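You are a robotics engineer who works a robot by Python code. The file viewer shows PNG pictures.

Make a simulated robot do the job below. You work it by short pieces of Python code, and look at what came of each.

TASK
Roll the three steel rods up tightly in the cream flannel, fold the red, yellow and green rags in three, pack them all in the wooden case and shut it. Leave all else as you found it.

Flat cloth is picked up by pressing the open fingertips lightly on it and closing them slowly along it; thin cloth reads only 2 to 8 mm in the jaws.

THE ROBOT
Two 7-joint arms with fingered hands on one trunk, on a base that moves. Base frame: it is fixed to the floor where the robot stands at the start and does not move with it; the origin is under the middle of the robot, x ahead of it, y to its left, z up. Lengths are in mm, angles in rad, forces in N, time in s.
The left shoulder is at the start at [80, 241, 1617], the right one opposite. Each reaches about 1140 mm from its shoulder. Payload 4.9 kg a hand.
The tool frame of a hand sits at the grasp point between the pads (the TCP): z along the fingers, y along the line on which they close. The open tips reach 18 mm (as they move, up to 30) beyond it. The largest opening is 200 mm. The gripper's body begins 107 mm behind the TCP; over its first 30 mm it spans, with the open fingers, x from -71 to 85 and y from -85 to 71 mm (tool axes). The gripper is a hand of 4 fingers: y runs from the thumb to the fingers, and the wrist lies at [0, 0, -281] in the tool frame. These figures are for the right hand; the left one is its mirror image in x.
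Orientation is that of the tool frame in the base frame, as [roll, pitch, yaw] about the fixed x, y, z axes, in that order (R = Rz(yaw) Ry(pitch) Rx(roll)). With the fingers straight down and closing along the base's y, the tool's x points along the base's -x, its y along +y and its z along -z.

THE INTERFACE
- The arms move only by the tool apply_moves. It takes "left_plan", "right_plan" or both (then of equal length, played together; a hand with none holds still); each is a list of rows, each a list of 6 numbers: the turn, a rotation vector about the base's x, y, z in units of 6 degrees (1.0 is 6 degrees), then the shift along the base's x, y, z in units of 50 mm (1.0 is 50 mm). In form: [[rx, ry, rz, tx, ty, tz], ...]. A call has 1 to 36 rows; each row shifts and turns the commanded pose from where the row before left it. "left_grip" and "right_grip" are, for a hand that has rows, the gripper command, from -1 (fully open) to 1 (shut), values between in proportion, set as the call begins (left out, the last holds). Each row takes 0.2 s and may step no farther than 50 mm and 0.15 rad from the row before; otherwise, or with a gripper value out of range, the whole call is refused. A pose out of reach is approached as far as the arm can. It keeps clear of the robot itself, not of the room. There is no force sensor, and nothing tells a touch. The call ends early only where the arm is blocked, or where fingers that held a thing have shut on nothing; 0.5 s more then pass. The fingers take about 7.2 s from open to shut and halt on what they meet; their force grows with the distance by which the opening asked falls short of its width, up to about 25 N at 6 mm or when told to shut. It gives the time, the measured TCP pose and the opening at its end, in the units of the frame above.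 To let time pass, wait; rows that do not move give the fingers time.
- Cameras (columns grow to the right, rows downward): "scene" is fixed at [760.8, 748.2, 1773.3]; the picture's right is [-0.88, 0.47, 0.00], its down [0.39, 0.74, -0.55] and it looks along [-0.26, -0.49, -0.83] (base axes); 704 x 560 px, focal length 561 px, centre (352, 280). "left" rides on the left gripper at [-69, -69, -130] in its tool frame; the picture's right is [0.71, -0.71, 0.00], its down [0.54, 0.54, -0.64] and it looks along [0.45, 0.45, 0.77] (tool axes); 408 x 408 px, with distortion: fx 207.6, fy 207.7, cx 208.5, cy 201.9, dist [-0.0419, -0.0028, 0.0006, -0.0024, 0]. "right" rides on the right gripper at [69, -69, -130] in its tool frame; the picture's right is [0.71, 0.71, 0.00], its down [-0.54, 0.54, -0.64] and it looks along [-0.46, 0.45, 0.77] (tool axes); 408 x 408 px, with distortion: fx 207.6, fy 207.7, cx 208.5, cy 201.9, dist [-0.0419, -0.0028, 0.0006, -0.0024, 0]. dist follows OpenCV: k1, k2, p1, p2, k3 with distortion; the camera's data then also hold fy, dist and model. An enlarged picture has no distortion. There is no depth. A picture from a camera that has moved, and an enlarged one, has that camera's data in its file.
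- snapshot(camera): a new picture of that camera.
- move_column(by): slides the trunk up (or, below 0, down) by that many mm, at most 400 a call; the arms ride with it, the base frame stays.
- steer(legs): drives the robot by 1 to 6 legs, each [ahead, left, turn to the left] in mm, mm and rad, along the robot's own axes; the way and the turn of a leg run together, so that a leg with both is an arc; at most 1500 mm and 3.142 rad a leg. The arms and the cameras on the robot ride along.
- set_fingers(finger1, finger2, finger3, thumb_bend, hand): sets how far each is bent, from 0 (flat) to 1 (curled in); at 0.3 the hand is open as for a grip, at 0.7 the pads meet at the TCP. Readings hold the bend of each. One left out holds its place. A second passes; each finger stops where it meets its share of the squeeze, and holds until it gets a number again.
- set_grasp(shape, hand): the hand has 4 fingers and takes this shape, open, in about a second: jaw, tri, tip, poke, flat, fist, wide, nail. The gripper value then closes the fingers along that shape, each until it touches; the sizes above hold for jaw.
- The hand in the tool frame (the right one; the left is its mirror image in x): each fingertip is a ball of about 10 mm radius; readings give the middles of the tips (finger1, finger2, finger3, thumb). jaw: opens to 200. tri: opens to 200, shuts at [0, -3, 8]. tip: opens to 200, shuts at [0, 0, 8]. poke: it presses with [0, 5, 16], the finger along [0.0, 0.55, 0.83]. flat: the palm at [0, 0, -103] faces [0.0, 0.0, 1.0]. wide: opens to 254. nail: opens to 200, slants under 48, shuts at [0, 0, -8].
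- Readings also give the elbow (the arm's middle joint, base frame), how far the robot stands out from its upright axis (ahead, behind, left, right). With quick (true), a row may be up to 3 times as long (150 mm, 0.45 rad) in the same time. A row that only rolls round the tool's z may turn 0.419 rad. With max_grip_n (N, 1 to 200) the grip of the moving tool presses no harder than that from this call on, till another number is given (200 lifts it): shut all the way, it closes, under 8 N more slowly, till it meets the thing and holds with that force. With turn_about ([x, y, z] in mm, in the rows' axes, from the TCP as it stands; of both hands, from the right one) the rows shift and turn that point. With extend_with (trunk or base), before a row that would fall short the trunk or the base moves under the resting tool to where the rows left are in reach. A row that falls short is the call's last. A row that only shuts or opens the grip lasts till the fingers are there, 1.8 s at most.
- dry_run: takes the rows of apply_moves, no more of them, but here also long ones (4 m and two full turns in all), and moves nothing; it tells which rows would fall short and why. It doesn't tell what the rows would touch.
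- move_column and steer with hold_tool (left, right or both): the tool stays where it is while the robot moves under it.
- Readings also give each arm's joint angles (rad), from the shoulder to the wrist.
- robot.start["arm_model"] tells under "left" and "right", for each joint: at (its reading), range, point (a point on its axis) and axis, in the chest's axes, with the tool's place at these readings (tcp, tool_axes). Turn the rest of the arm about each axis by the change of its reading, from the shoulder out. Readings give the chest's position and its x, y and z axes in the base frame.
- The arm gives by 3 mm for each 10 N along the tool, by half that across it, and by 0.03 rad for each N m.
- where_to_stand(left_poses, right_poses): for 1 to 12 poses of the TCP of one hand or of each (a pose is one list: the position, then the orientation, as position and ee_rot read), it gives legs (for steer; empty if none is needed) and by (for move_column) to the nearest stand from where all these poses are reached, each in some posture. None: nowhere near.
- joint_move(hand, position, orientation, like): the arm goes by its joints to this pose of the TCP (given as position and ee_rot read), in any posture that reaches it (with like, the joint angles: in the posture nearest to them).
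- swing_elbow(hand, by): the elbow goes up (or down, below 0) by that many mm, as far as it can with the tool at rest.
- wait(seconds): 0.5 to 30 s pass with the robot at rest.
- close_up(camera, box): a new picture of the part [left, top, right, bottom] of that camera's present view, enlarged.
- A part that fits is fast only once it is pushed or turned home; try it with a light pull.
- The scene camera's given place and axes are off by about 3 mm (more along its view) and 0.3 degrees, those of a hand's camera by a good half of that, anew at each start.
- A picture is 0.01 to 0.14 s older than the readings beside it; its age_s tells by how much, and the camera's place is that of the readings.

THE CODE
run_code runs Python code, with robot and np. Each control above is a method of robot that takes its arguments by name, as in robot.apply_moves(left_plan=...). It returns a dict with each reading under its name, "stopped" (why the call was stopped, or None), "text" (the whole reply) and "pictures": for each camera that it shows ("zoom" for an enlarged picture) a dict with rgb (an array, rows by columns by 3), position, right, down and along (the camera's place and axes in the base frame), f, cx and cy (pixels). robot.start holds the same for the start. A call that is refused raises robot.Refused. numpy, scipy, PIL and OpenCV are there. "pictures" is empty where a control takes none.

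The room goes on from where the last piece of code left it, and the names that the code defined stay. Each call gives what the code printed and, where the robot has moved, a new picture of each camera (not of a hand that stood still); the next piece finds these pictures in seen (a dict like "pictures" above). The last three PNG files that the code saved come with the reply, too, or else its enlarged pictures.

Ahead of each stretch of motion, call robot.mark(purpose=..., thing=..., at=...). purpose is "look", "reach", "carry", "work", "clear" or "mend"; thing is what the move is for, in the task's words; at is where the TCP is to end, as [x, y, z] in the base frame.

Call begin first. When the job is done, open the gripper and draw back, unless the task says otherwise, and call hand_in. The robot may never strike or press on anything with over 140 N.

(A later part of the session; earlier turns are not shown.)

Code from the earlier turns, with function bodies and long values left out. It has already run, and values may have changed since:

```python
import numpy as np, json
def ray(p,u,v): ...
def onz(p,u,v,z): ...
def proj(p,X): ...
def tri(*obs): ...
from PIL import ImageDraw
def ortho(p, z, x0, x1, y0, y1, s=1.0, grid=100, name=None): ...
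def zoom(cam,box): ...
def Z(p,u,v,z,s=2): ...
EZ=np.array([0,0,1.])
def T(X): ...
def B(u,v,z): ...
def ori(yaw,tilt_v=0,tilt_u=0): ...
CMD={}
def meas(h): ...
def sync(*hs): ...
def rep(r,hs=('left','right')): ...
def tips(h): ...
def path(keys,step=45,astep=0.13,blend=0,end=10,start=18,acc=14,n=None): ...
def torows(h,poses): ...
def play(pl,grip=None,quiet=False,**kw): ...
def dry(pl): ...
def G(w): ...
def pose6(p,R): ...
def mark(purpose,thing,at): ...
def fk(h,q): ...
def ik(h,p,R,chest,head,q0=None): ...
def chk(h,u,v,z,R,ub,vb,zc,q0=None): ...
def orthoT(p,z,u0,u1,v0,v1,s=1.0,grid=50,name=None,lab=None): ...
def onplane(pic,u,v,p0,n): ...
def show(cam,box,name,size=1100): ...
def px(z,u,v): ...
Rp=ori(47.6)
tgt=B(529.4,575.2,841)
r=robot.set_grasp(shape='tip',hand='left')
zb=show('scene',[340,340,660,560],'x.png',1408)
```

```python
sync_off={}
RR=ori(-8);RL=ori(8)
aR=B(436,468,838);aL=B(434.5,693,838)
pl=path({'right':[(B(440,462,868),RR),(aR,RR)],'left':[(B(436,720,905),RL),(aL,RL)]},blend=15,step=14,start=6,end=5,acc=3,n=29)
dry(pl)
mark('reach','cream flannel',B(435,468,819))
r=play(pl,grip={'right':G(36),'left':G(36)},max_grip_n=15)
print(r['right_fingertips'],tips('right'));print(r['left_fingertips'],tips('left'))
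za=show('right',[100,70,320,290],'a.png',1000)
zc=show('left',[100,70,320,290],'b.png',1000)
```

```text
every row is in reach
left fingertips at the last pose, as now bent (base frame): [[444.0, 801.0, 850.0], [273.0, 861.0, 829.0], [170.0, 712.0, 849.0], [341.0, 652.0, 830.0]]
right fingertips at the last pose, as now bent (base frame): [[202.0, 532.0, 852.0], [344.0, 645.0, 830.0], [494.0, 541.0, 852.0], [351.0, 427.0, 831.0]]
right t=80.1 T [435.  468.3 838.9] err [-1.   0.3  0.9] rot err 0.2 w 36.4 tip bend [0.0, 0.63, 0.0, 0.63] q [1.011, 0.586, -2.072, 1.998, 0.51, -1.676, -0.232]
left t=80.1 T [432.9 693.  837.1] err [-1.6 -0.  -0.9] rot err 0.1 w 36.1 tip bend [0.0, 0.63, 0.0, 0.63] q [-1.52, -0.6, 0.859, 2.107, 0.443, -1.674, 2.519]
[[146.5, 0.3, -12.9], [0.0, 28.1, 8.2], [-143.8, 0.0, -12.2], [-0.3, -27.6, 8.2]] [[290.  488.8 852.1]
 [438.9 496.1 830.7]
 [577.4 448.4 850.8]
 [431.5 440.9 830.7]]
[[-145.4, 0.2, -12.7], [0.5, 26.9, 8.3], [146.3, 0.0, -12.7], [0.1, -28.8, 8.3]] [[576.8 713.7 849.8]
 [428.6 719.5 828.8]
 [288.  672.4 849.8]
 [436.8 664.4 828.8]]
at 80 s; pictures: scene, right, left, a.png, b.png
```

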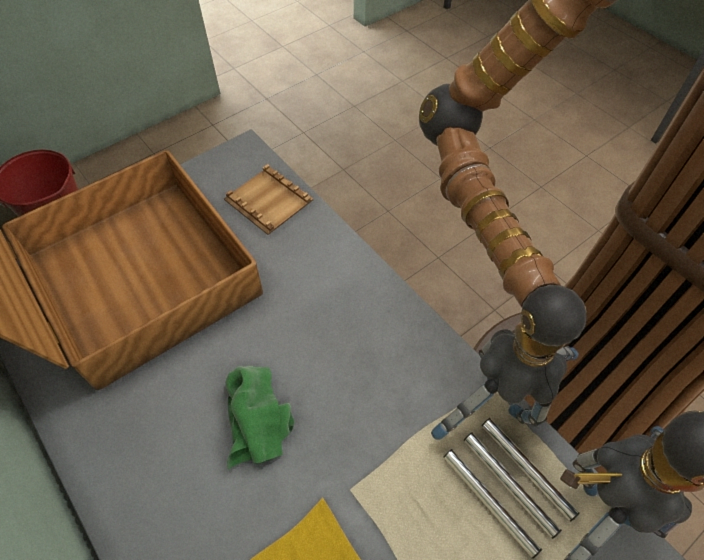

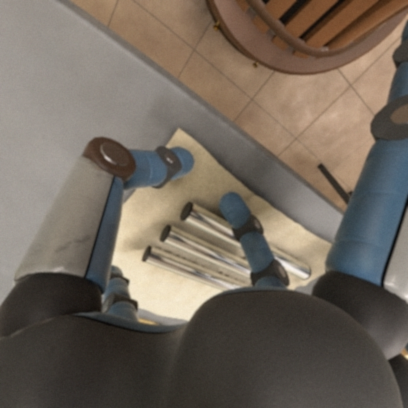

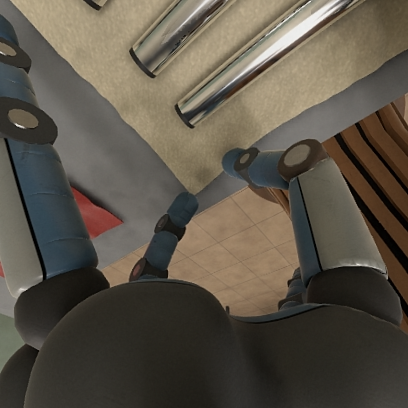

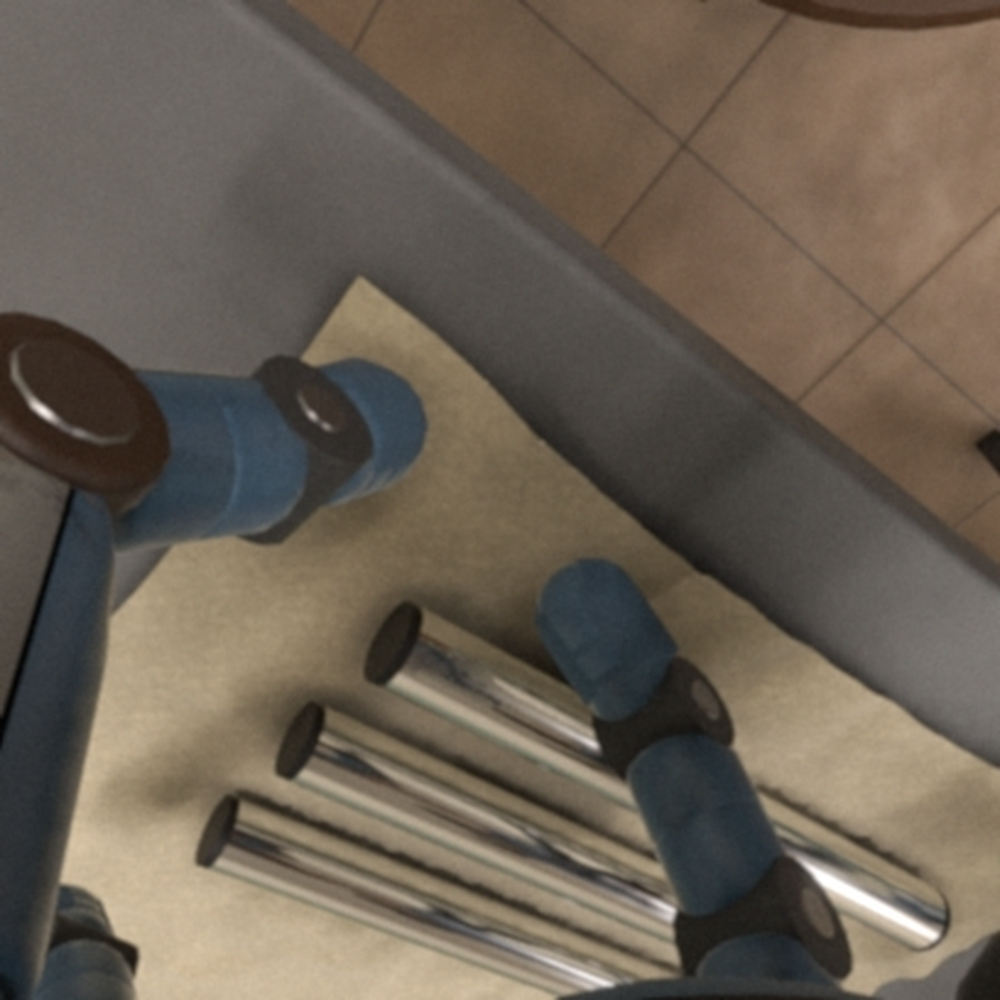

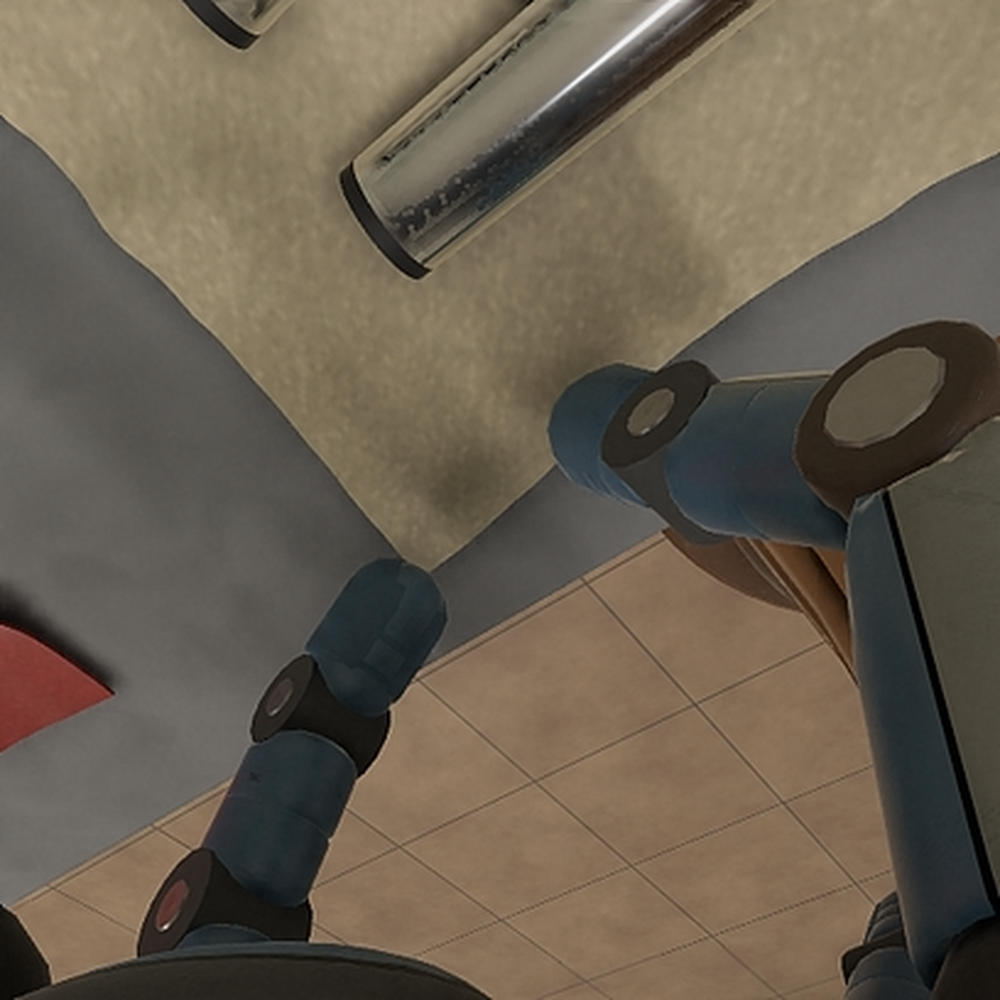

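```python
def landing(h,z,name,zc=800.5,shift=(0,0),half=70,s=6):
    t=tips(h)[[1,3]];c=t.mean(0)
    im=orthoT(z,zc,c[0]-half,c[0]+half,c[1]-half,c[1]+half,s,grid=10);dr=ImageDraw.Draw(im)
    for q in t:
        x=(c[1]+half-q[1]-shift[1])*s;y=(c[0]+half-q[0]-shift[0])*s
        dr.ellipse([x-10*s,y-10*s,x+10*s,y+10*s],outline=(255,0,0));dr.ellipse([x-4,y-4,x+4,y+4],fill=(255,0,0))
    im.save(name)
landing('right',za,'a.png');landing('left',zc,'b.png')
```

```text
at 80 s; pictures: a.png, b.png
```

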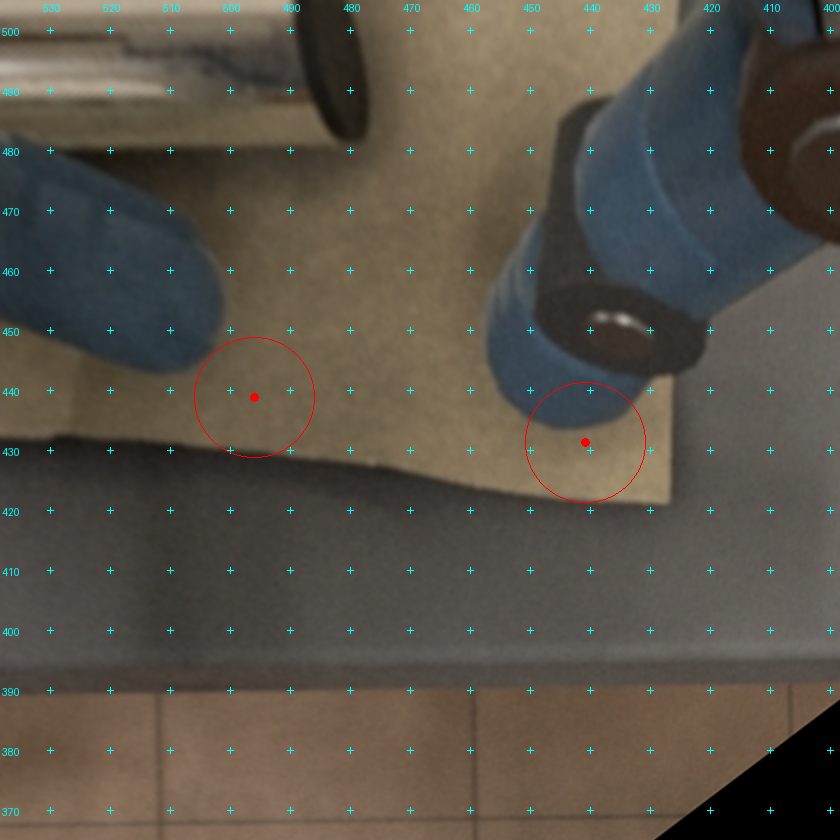

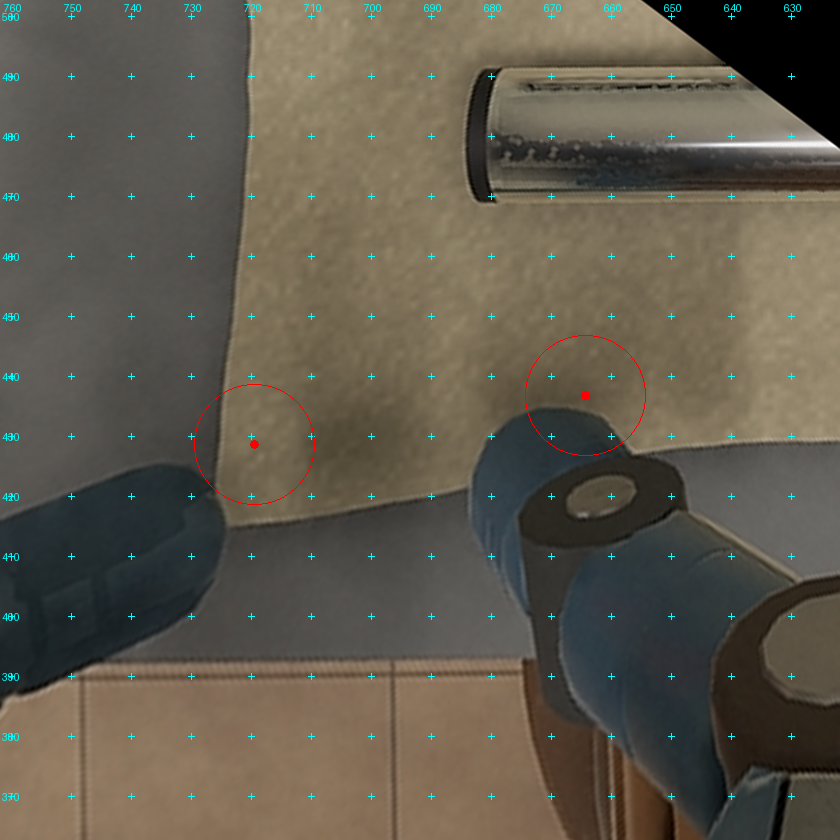

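```python
gR=B(437.5,465.5,816.7);gL=B(434.8,690.5,818.5)
pl=path({'right':[(B(437.5,465.5,824),RR),(gR,RR)],'left':[(B(434.8,690.5,825),RL),(gL,RL)]},step=8,start=6,end=2,acc=2.5)
r=play(pl);print(r['right_fingertips'],tips('right'));print(r['left_fingertips'],tips('left'))
```

```text
right t=81.5 T [436.6 465.4 819.4] err [-0.9 -0.1  2.7] rot err 0.2 w 36.9 tip bend [0.0, 0.63, 0.0, 0.63] q [1.014, 0.588, -2.091, 1.955, 0.503, -1.63, -0.241]
left t=81.5 T [432.6 689.4 819.6] err [-2.2 -1.1  1.1] rot err 0.2 w 36.1 tip bend [0.0, 0.63, 0.0, 0.63] q [-1.511, -0.588, 0.84, 2.066, 0.424, -1.637, 2.51]
[[146.5, 0.3, -12.9], [0.0, 28.1, 8.2], [-143.8, 0.0, -12.2], [0.5, -27.5, 7.4]] [[291.6 486.1 832.6]
 [440.5 493.2 811.1]
 [579.1 445.5 831.3]
 [432.3 438.2 812.1]]
[[-145.4, 0.2, -12.7], [0.5, 26.9, 8.3], [146.3, 0.0, -12.7], [0.5, -27.0, 8.9]] [[576.4 710.1 832.6]
 [428.3 715.9 811.3]
 [287.7 668.8 832. ]
 [435.9 662.6 810.7]]
at 81 s; pictures: scene, right, left
```

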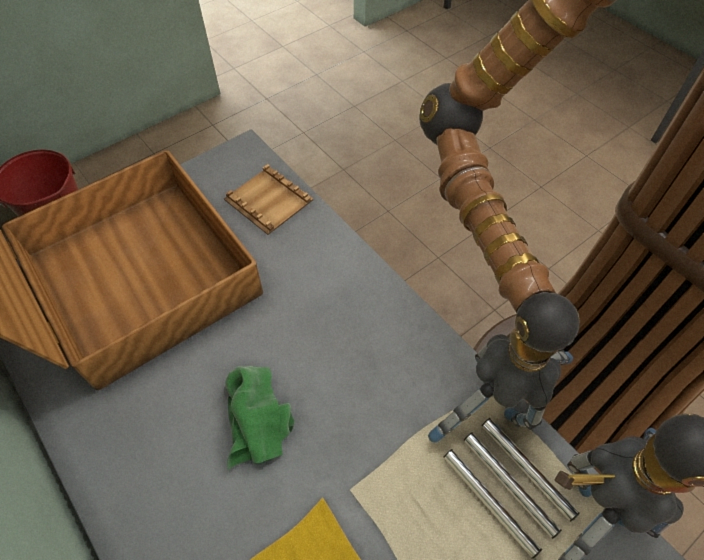

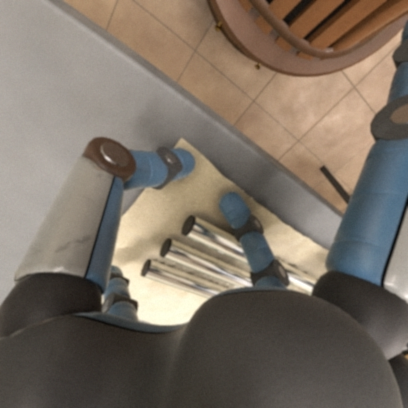

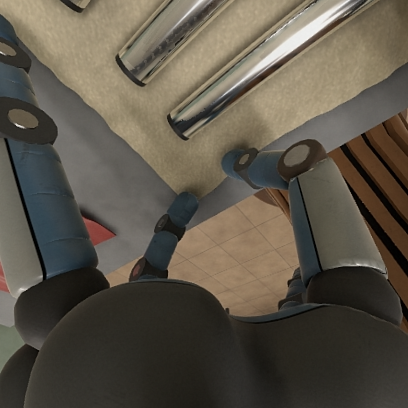

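```python
def pinch(dirs,dist=13,n=6,hold=3,force=15,dz=0):
    pl={}
    for h,d in dirs.items():
        p,R=CMD[h];d=np.array(d,float);d=d/np.linalg.norm(d)
        pl[h]=[(p+d*dist*min(1,(i+1)/n)+EZ*dz*min(1,(i+1)/n),R) for i in range(n+hold)]
    r=play(pl,grip={h:1 for h in dirs},max_grip_n=force)
    for h in dirs: print(h,r[h+'_fingertips'],tips(h)[[1,3]])
    return r
mark('work','cream flannel',B(439,479,819))
r=pinch({'right':RR.apply([0,1,0]),'left':RL.apply([0,-1,0])})
za=show('right',[100,70,320,290],'a.png',1000)
zc=show('left',[100,70,320,290],'b.png',1000)
```

```text
right t=83.7 T [438.2 479.  820.1] err [-1.1  0.6  3.4] rot err 0.2 w 0.0 tip bend [0.13, 0.69, 0.13, 0.7] q [0.979, 0.567, -2.061, 1.941, 0.496, -1.637, -0.241]
left t=83.7 T [435.3 675.9 821.1] err [-1.3 -1.7  2.6] rot err 0.2 w 0.0 tip bend [0.12, 0.69, 0.12, 0.7] q [-1.538, -0.564, 0.85, 2.061, 0.412, -1.653, 2.522]
right [[134.9, -0.2, -4.4], [-0.5, 11.7, 8.2], [-133.0, 0.1, -2.4], [0.1, -6.6, 8.3]] [[440.3 490.5 811.9]
 [437.2 472.5 811.8]]
left [[-135.7, 0.5, -5.6], [-0.9, 10.2, 8.8], [136.3, 0.4, -4.7], [-0.3, -7.8, 8.6]] [[434.7 686.1 812.3]
 [436.7 668.2 812.5]]
at 84 s; pictures: scene, right, left, a.png, b.png
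```

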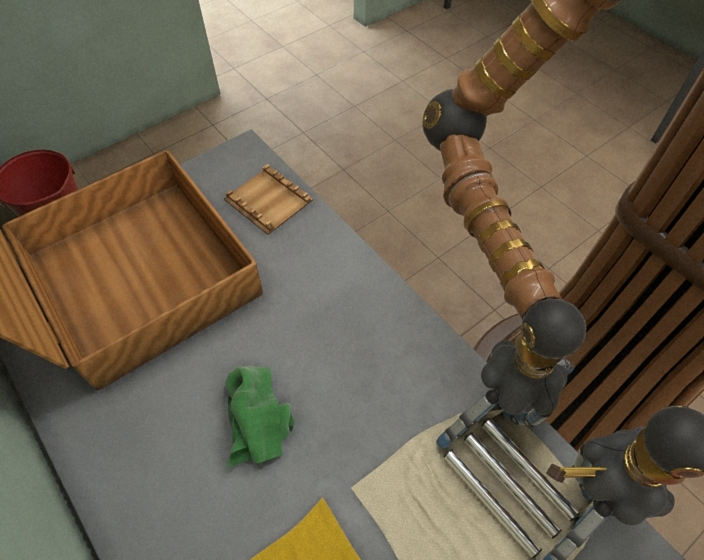

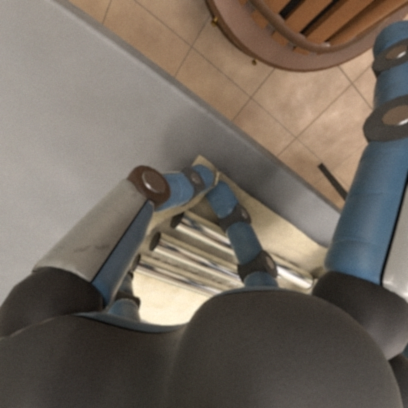

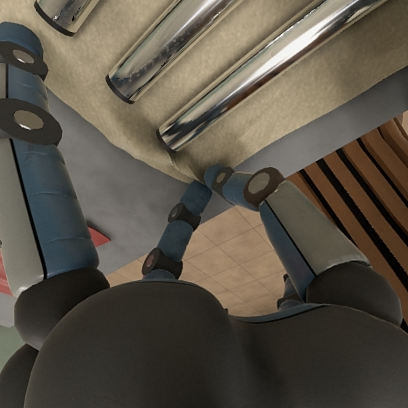

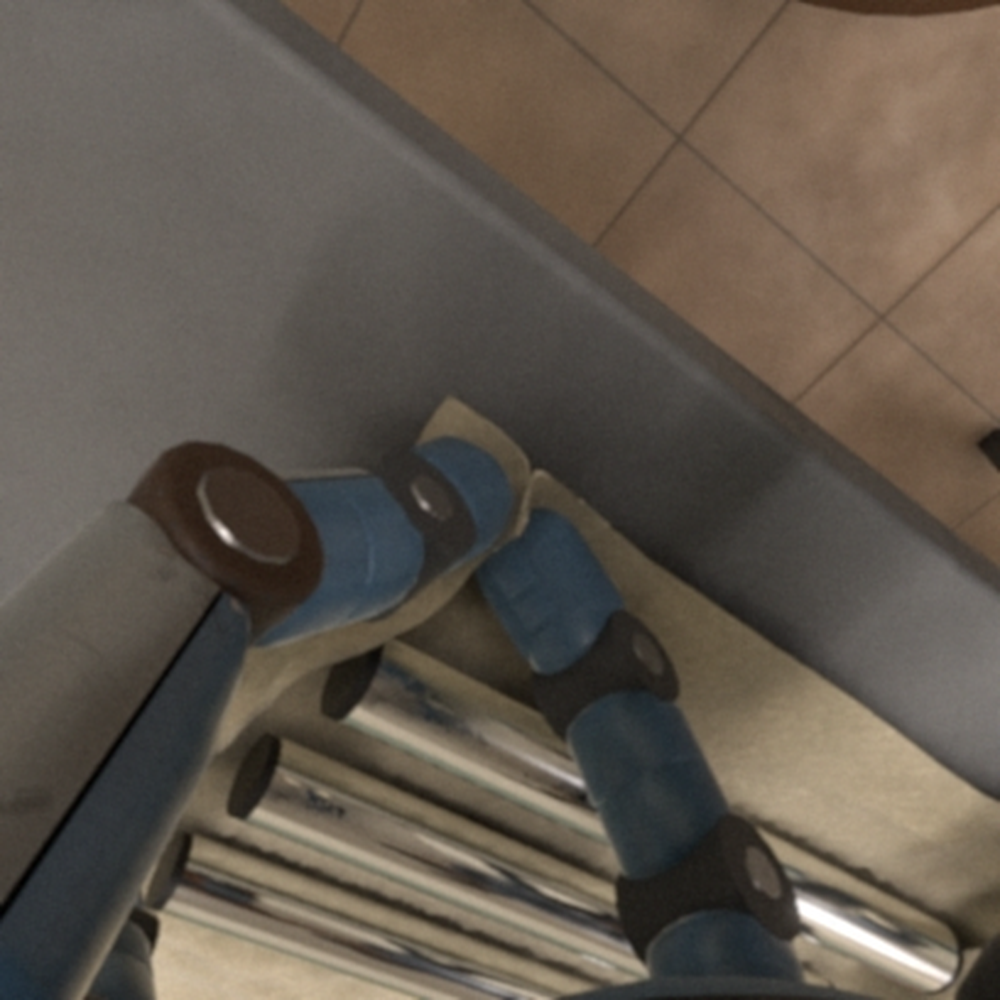

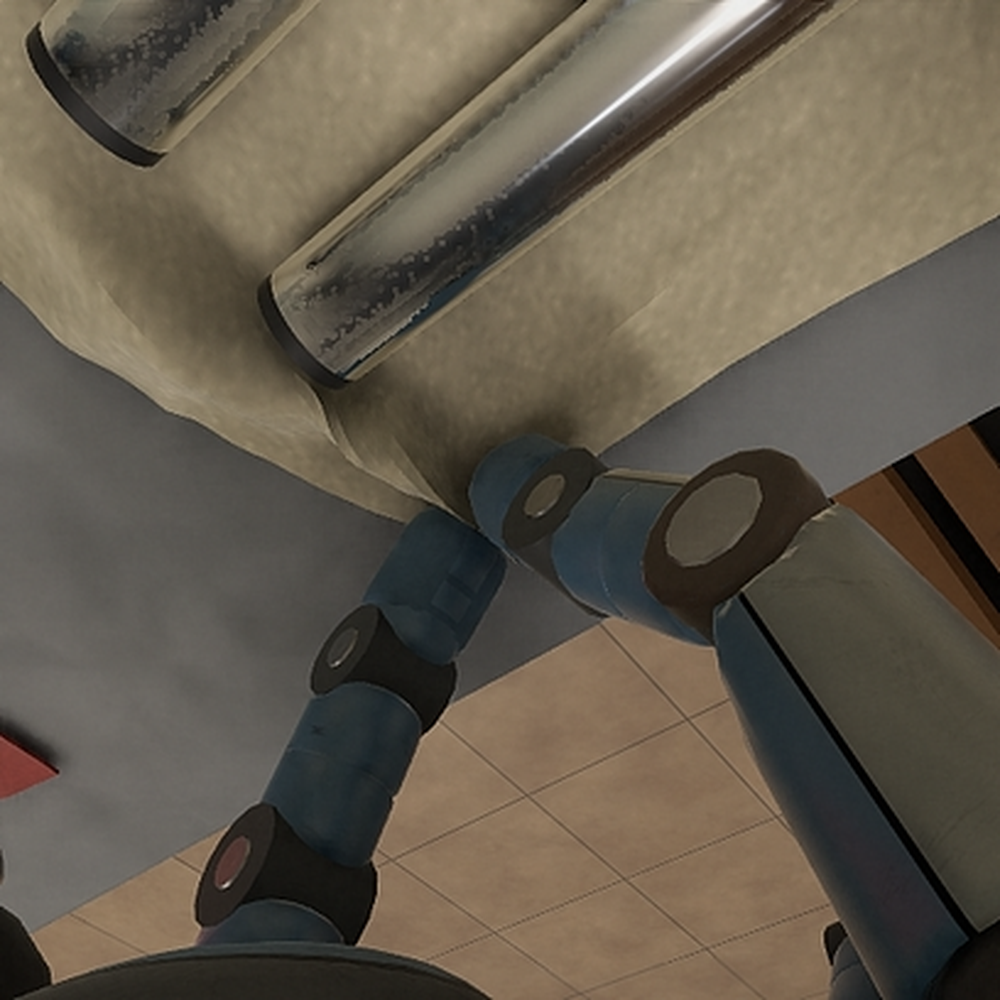

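```python
def rel(moves,**kw):
    """moves: {hand:[(du,dv,dz),...]} offsets from the present commanded pose, table frame"""
    return path({h:[(CMD[h][0]+B(*m),CMD[h][1]) for m in ms] for h,ms in moves.items()},**kw)
r=play(rel({'right':[(2,0,12),(12,0,32)],'left':[(2,0,12),(14,0,32)]},step=8,start=3,end=5,acc=2,blend=4))
for h in ('right','left'): print(r[h+'_fingertips'])
za=show('right',[100,70,320,290],'a.png',1000)
zc=show('left',[100,70,320,290],'b.png',1000)
zb=show('scene',[420,370,640,560],'c.png',1408)
```

```text
right t=85.7 T [450.2 479.4 849.8] err [-1.1  1.   1.1] rot err 0.2 w 0.0 tip bend [0.26, 0.69, 0.26, 0.7] q [0.946, 0.572, -1.99, 1.981, 0.522, -1.705, -0.244]
left t=85.7 T [449.  676.8 850. ] err [-1.6 -0.8 -0.5] rot err 0.1 w 0.0 tip bend [0.26, 0.69, 0.26, 0.7] q [-1.56, -0.541, 0.927, 2.1, 0.429, -1.735, 2.498]
[[115.2, 0.2, 6.1], [-0.1, 10.8, 8.3], [-116.4, 0.0, 6.5], [0.1, -6.6, 8.3]]
[[-115.3, 0.5, 6.0], [0.0, 10.8, 9.6], [115.0, 0.0, 6.1], [-0.3, -7.8, 8.6]]
at 86 s; pictures: scene, right, left, a.png, b.png, c.png
```

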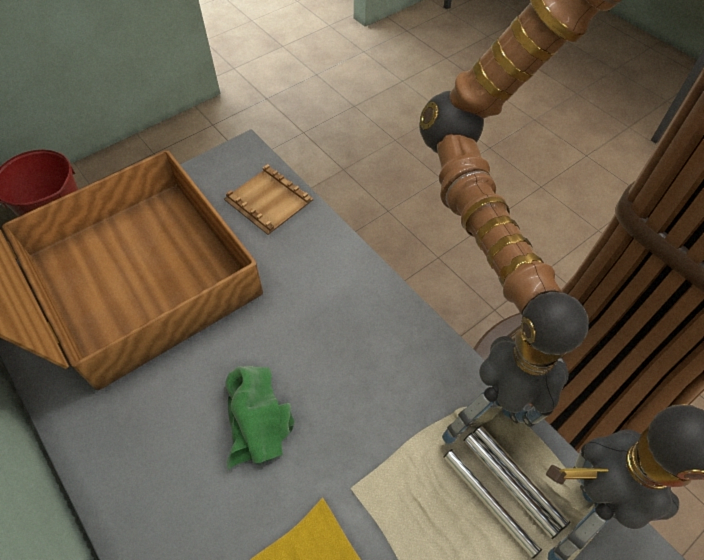

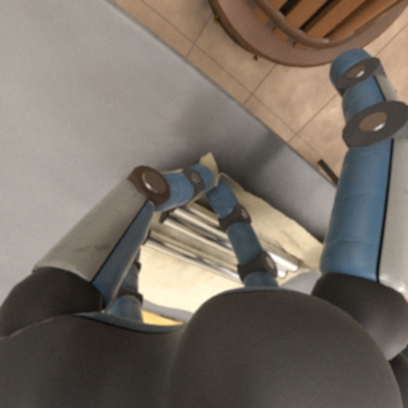

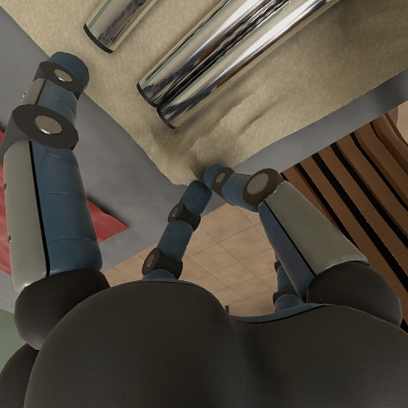

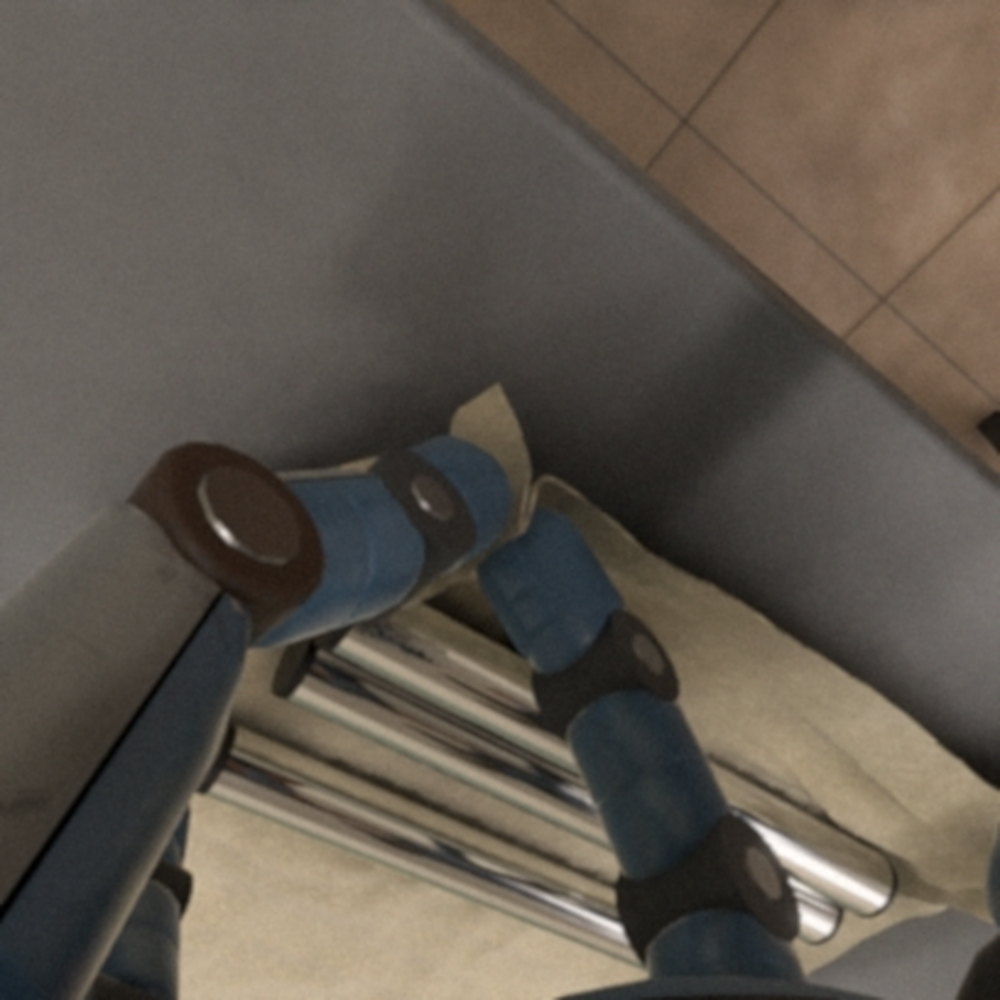

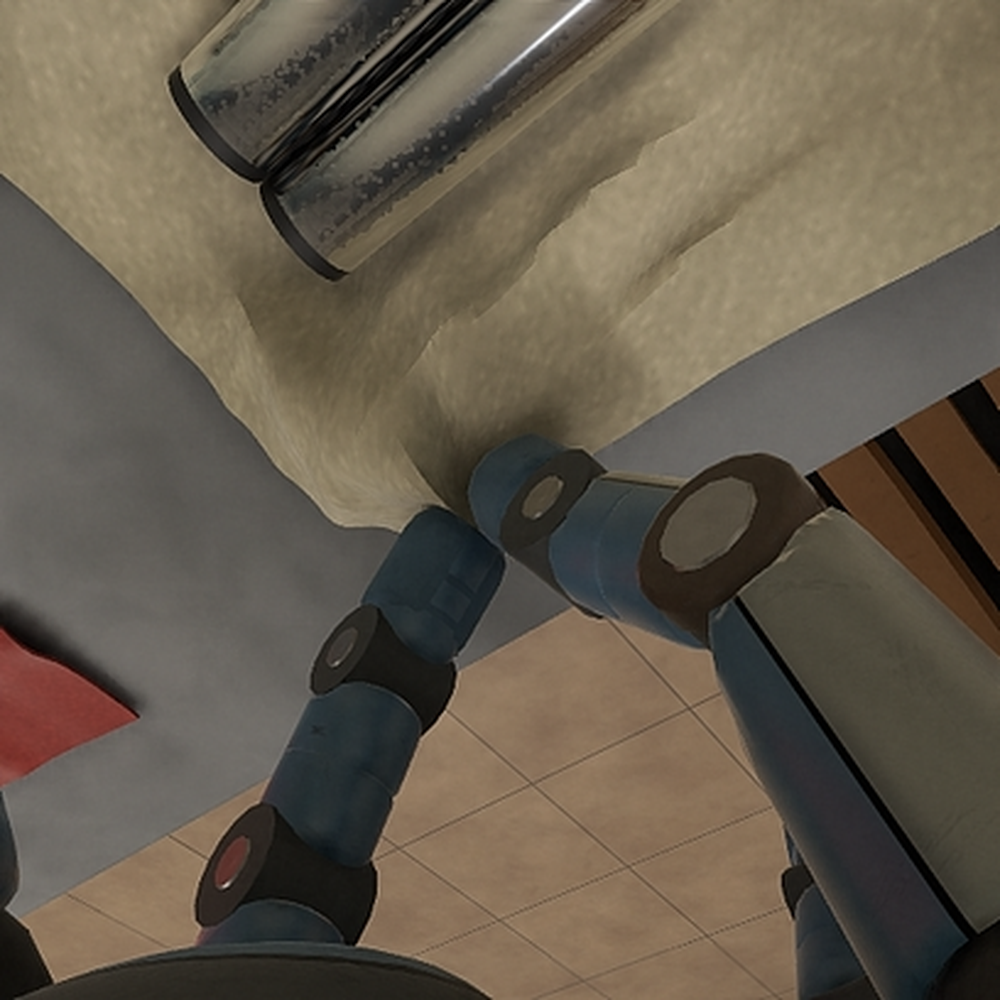

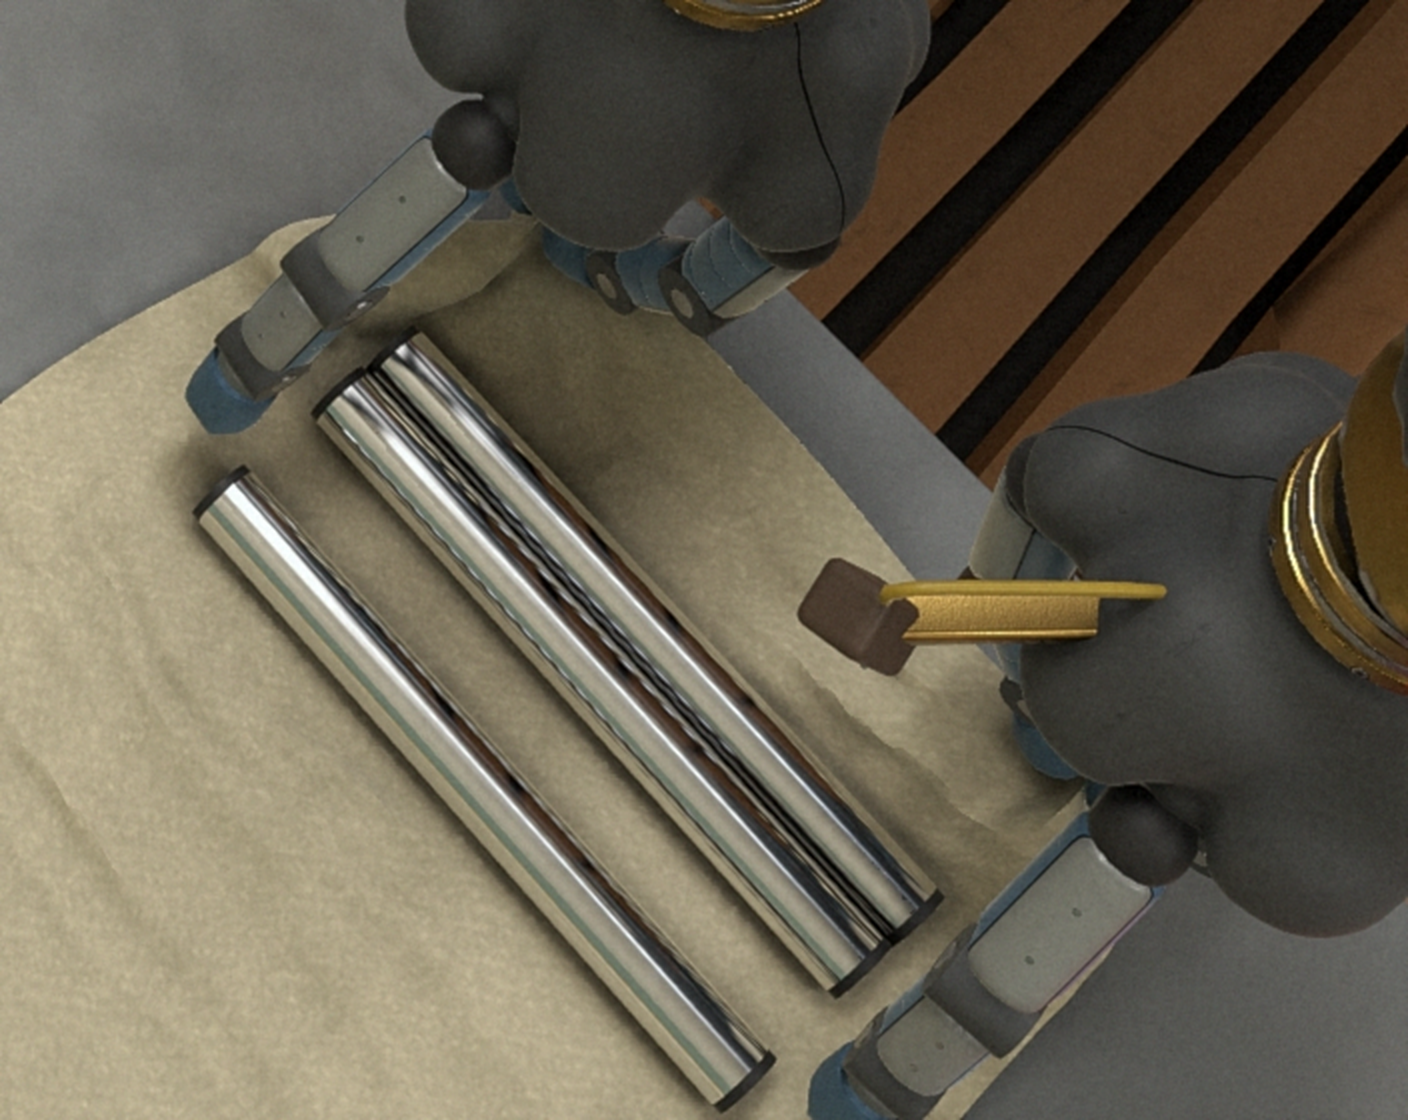

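```python
mark('work','cream flannel',B(585,479,846))
r=play(rel({'right':[(30,0,14),(70,0,14),(108,0,3)],'left':[(31,1,13),(72,2,13),(110,2,2)]},step=10,start=4,end=4,acc=2,blend=8))
for h in ('right','left'): print(r[h+'_fingertips'])
za=show('right',[80,50,340,310],'a.png',1000)
zc=show('left',[60,30,340,310],'b.png',1000)
zb=show('scene',[400,370,640,560],'c.png',1408)
```

```text
right t=89.5 T [558.3 478.7 852.1] err [-1.   0.3  0.4] rot err 0.3 w 0.0 tip bend [0.26, 0.69, 0.26, 0.7] q [0.721, 0.604, -1.676, 1.768, 0.597, -1.669, -0.384]
left t=89.5 T [558.9 678.7 852.3] err [-1.7 -0.9 -0.2] rot err 0.4 w 0.0 tip bend [0.26, 0.69, 0.26, 0.7] q [-1.822, -0.227, 1.484, 1.876, 0.23, -1.84, 2.119]
[[115.2, 0.2, 6.1], [-0.1, 10.8, 8.3], [-116.4, 0.0, 6.5], [0.1, -6.6, 8.3]]
[[-115.3, 0.5, 6.0], [0.0, 10.8, 9.6], [115.0, 0.0, 6.1], [-0.3, -7.8, 8.6]]
at 90 s; pictures: scene, right, left, a.png, b.png, c.png
```

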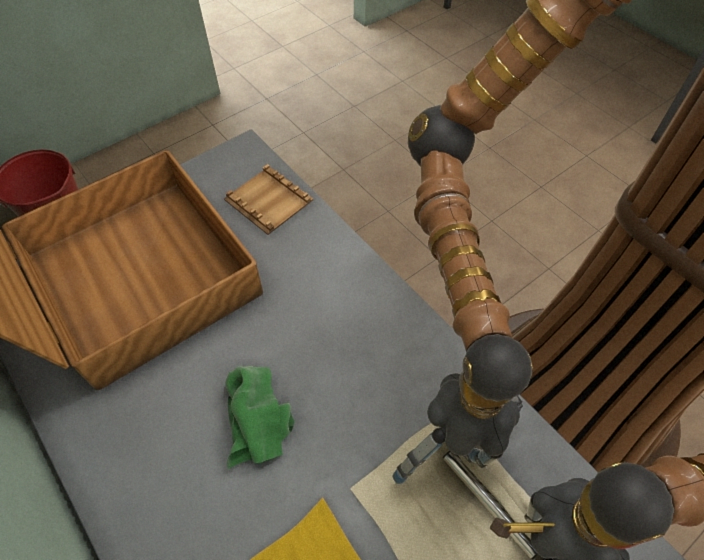

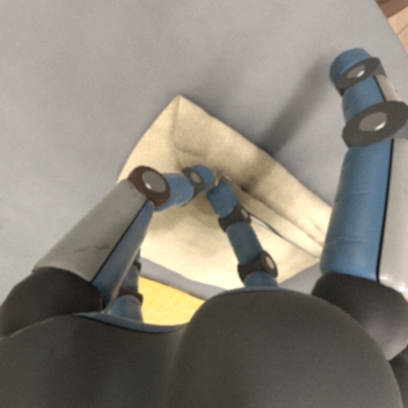

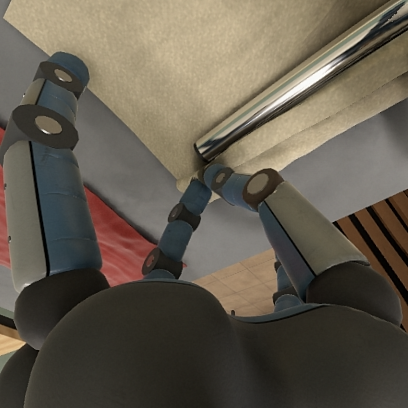

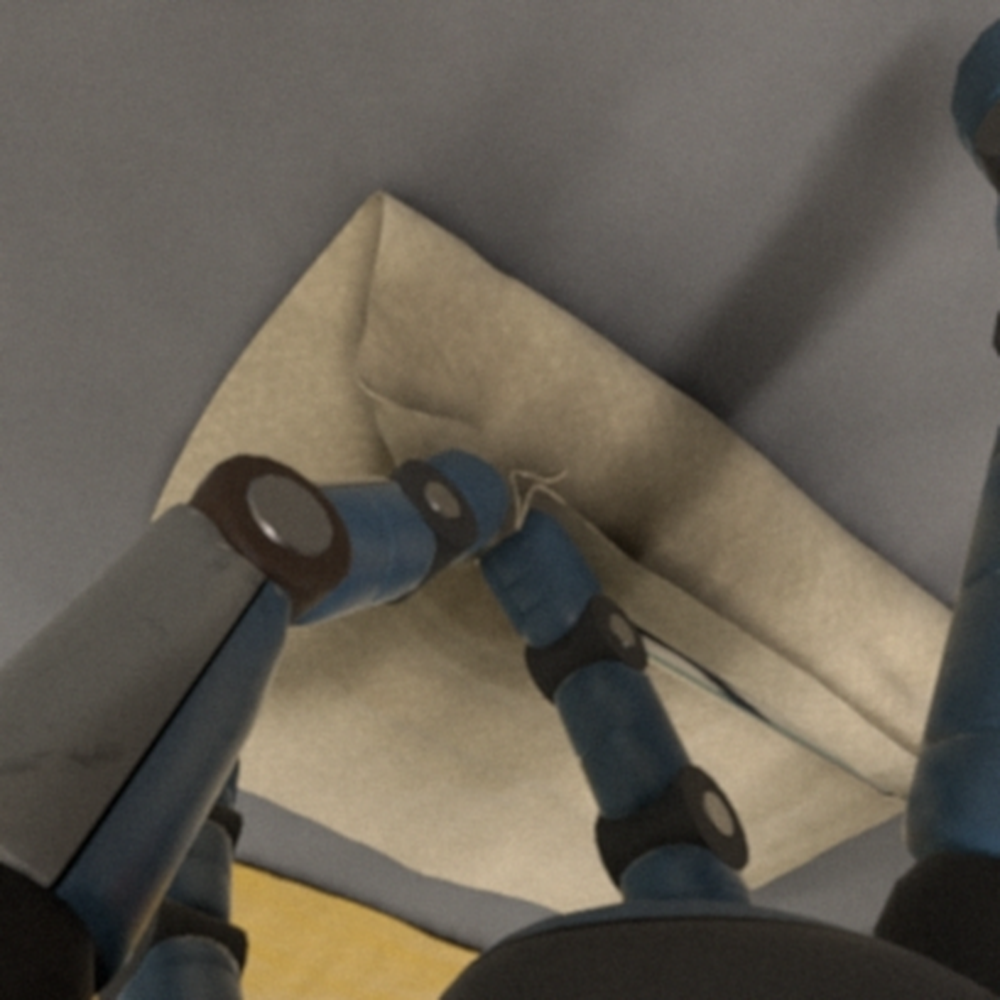

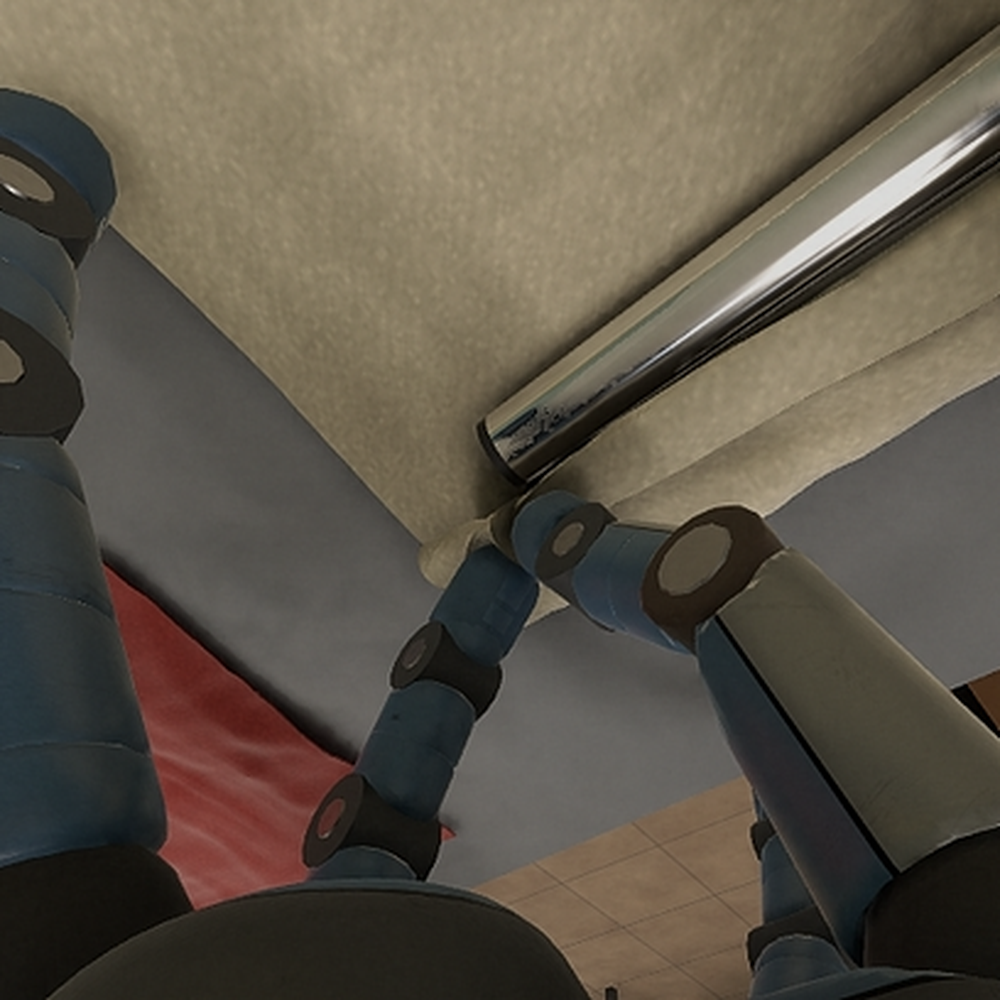

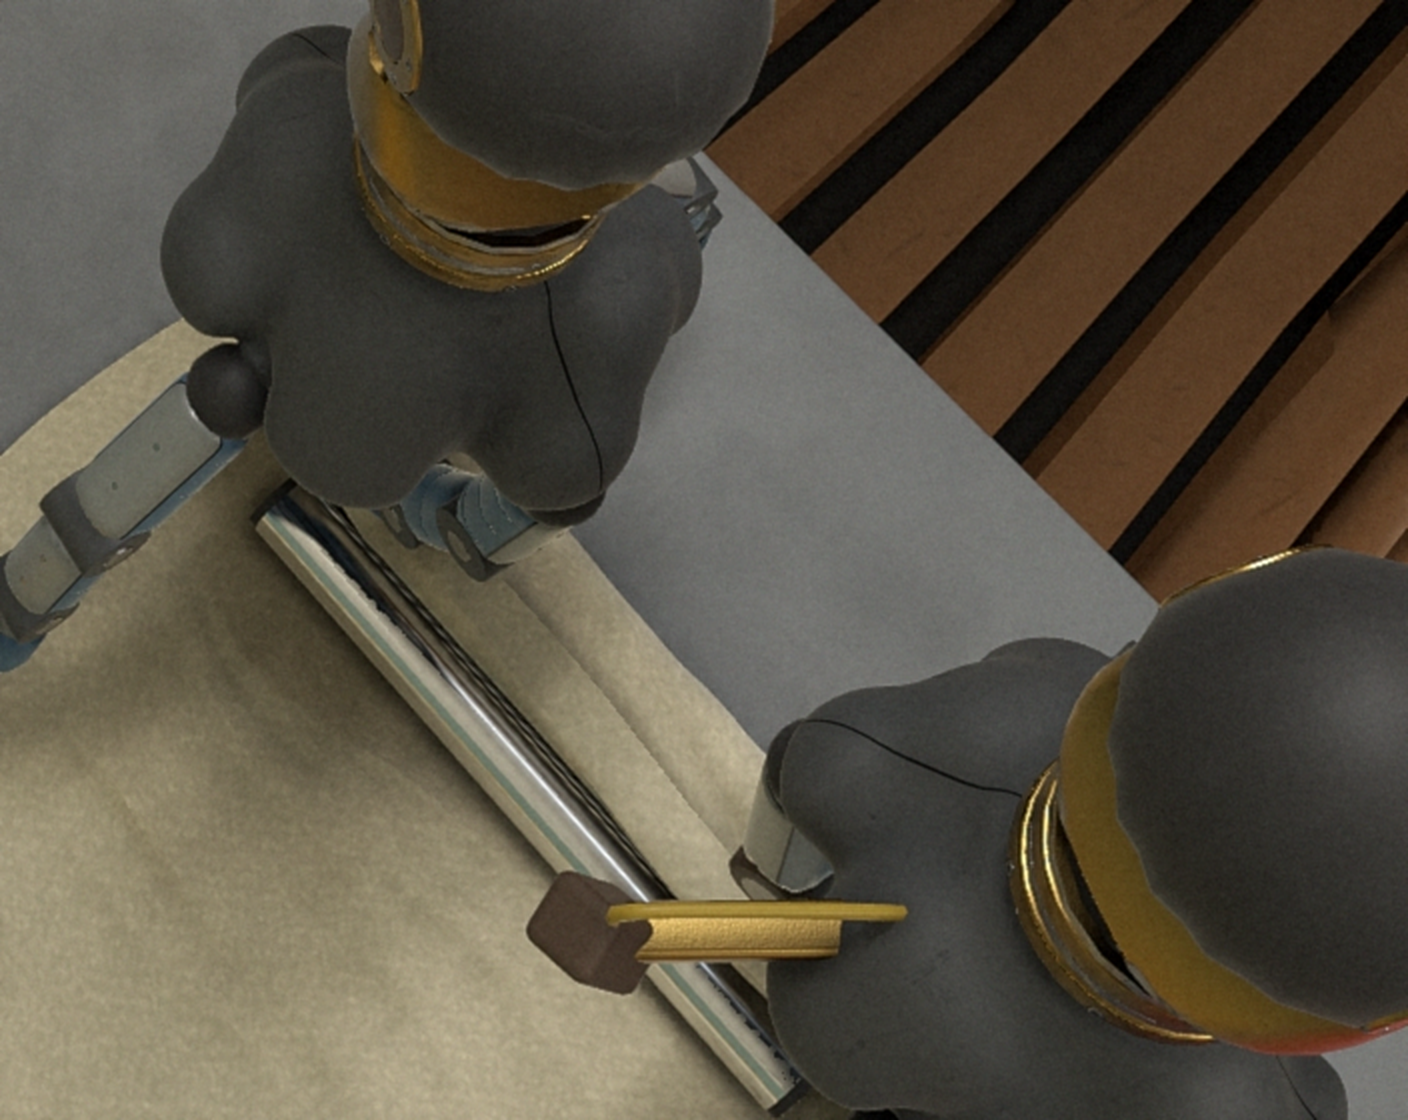

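```python
orthoT(zb,812,470,660,420,740,4,grid=10,name='a.png')
zc2=show('left',[100,0,408,260],'x.png',1000)
orthoT(zc2,812,470,660,520,740,5,grid=10,name='b.png')
orthoT(za,812,470,660,400,700,4,grid=10,name='c.png')
```

```text
at 90 s; pictures: x.png, b.png, c.png
```

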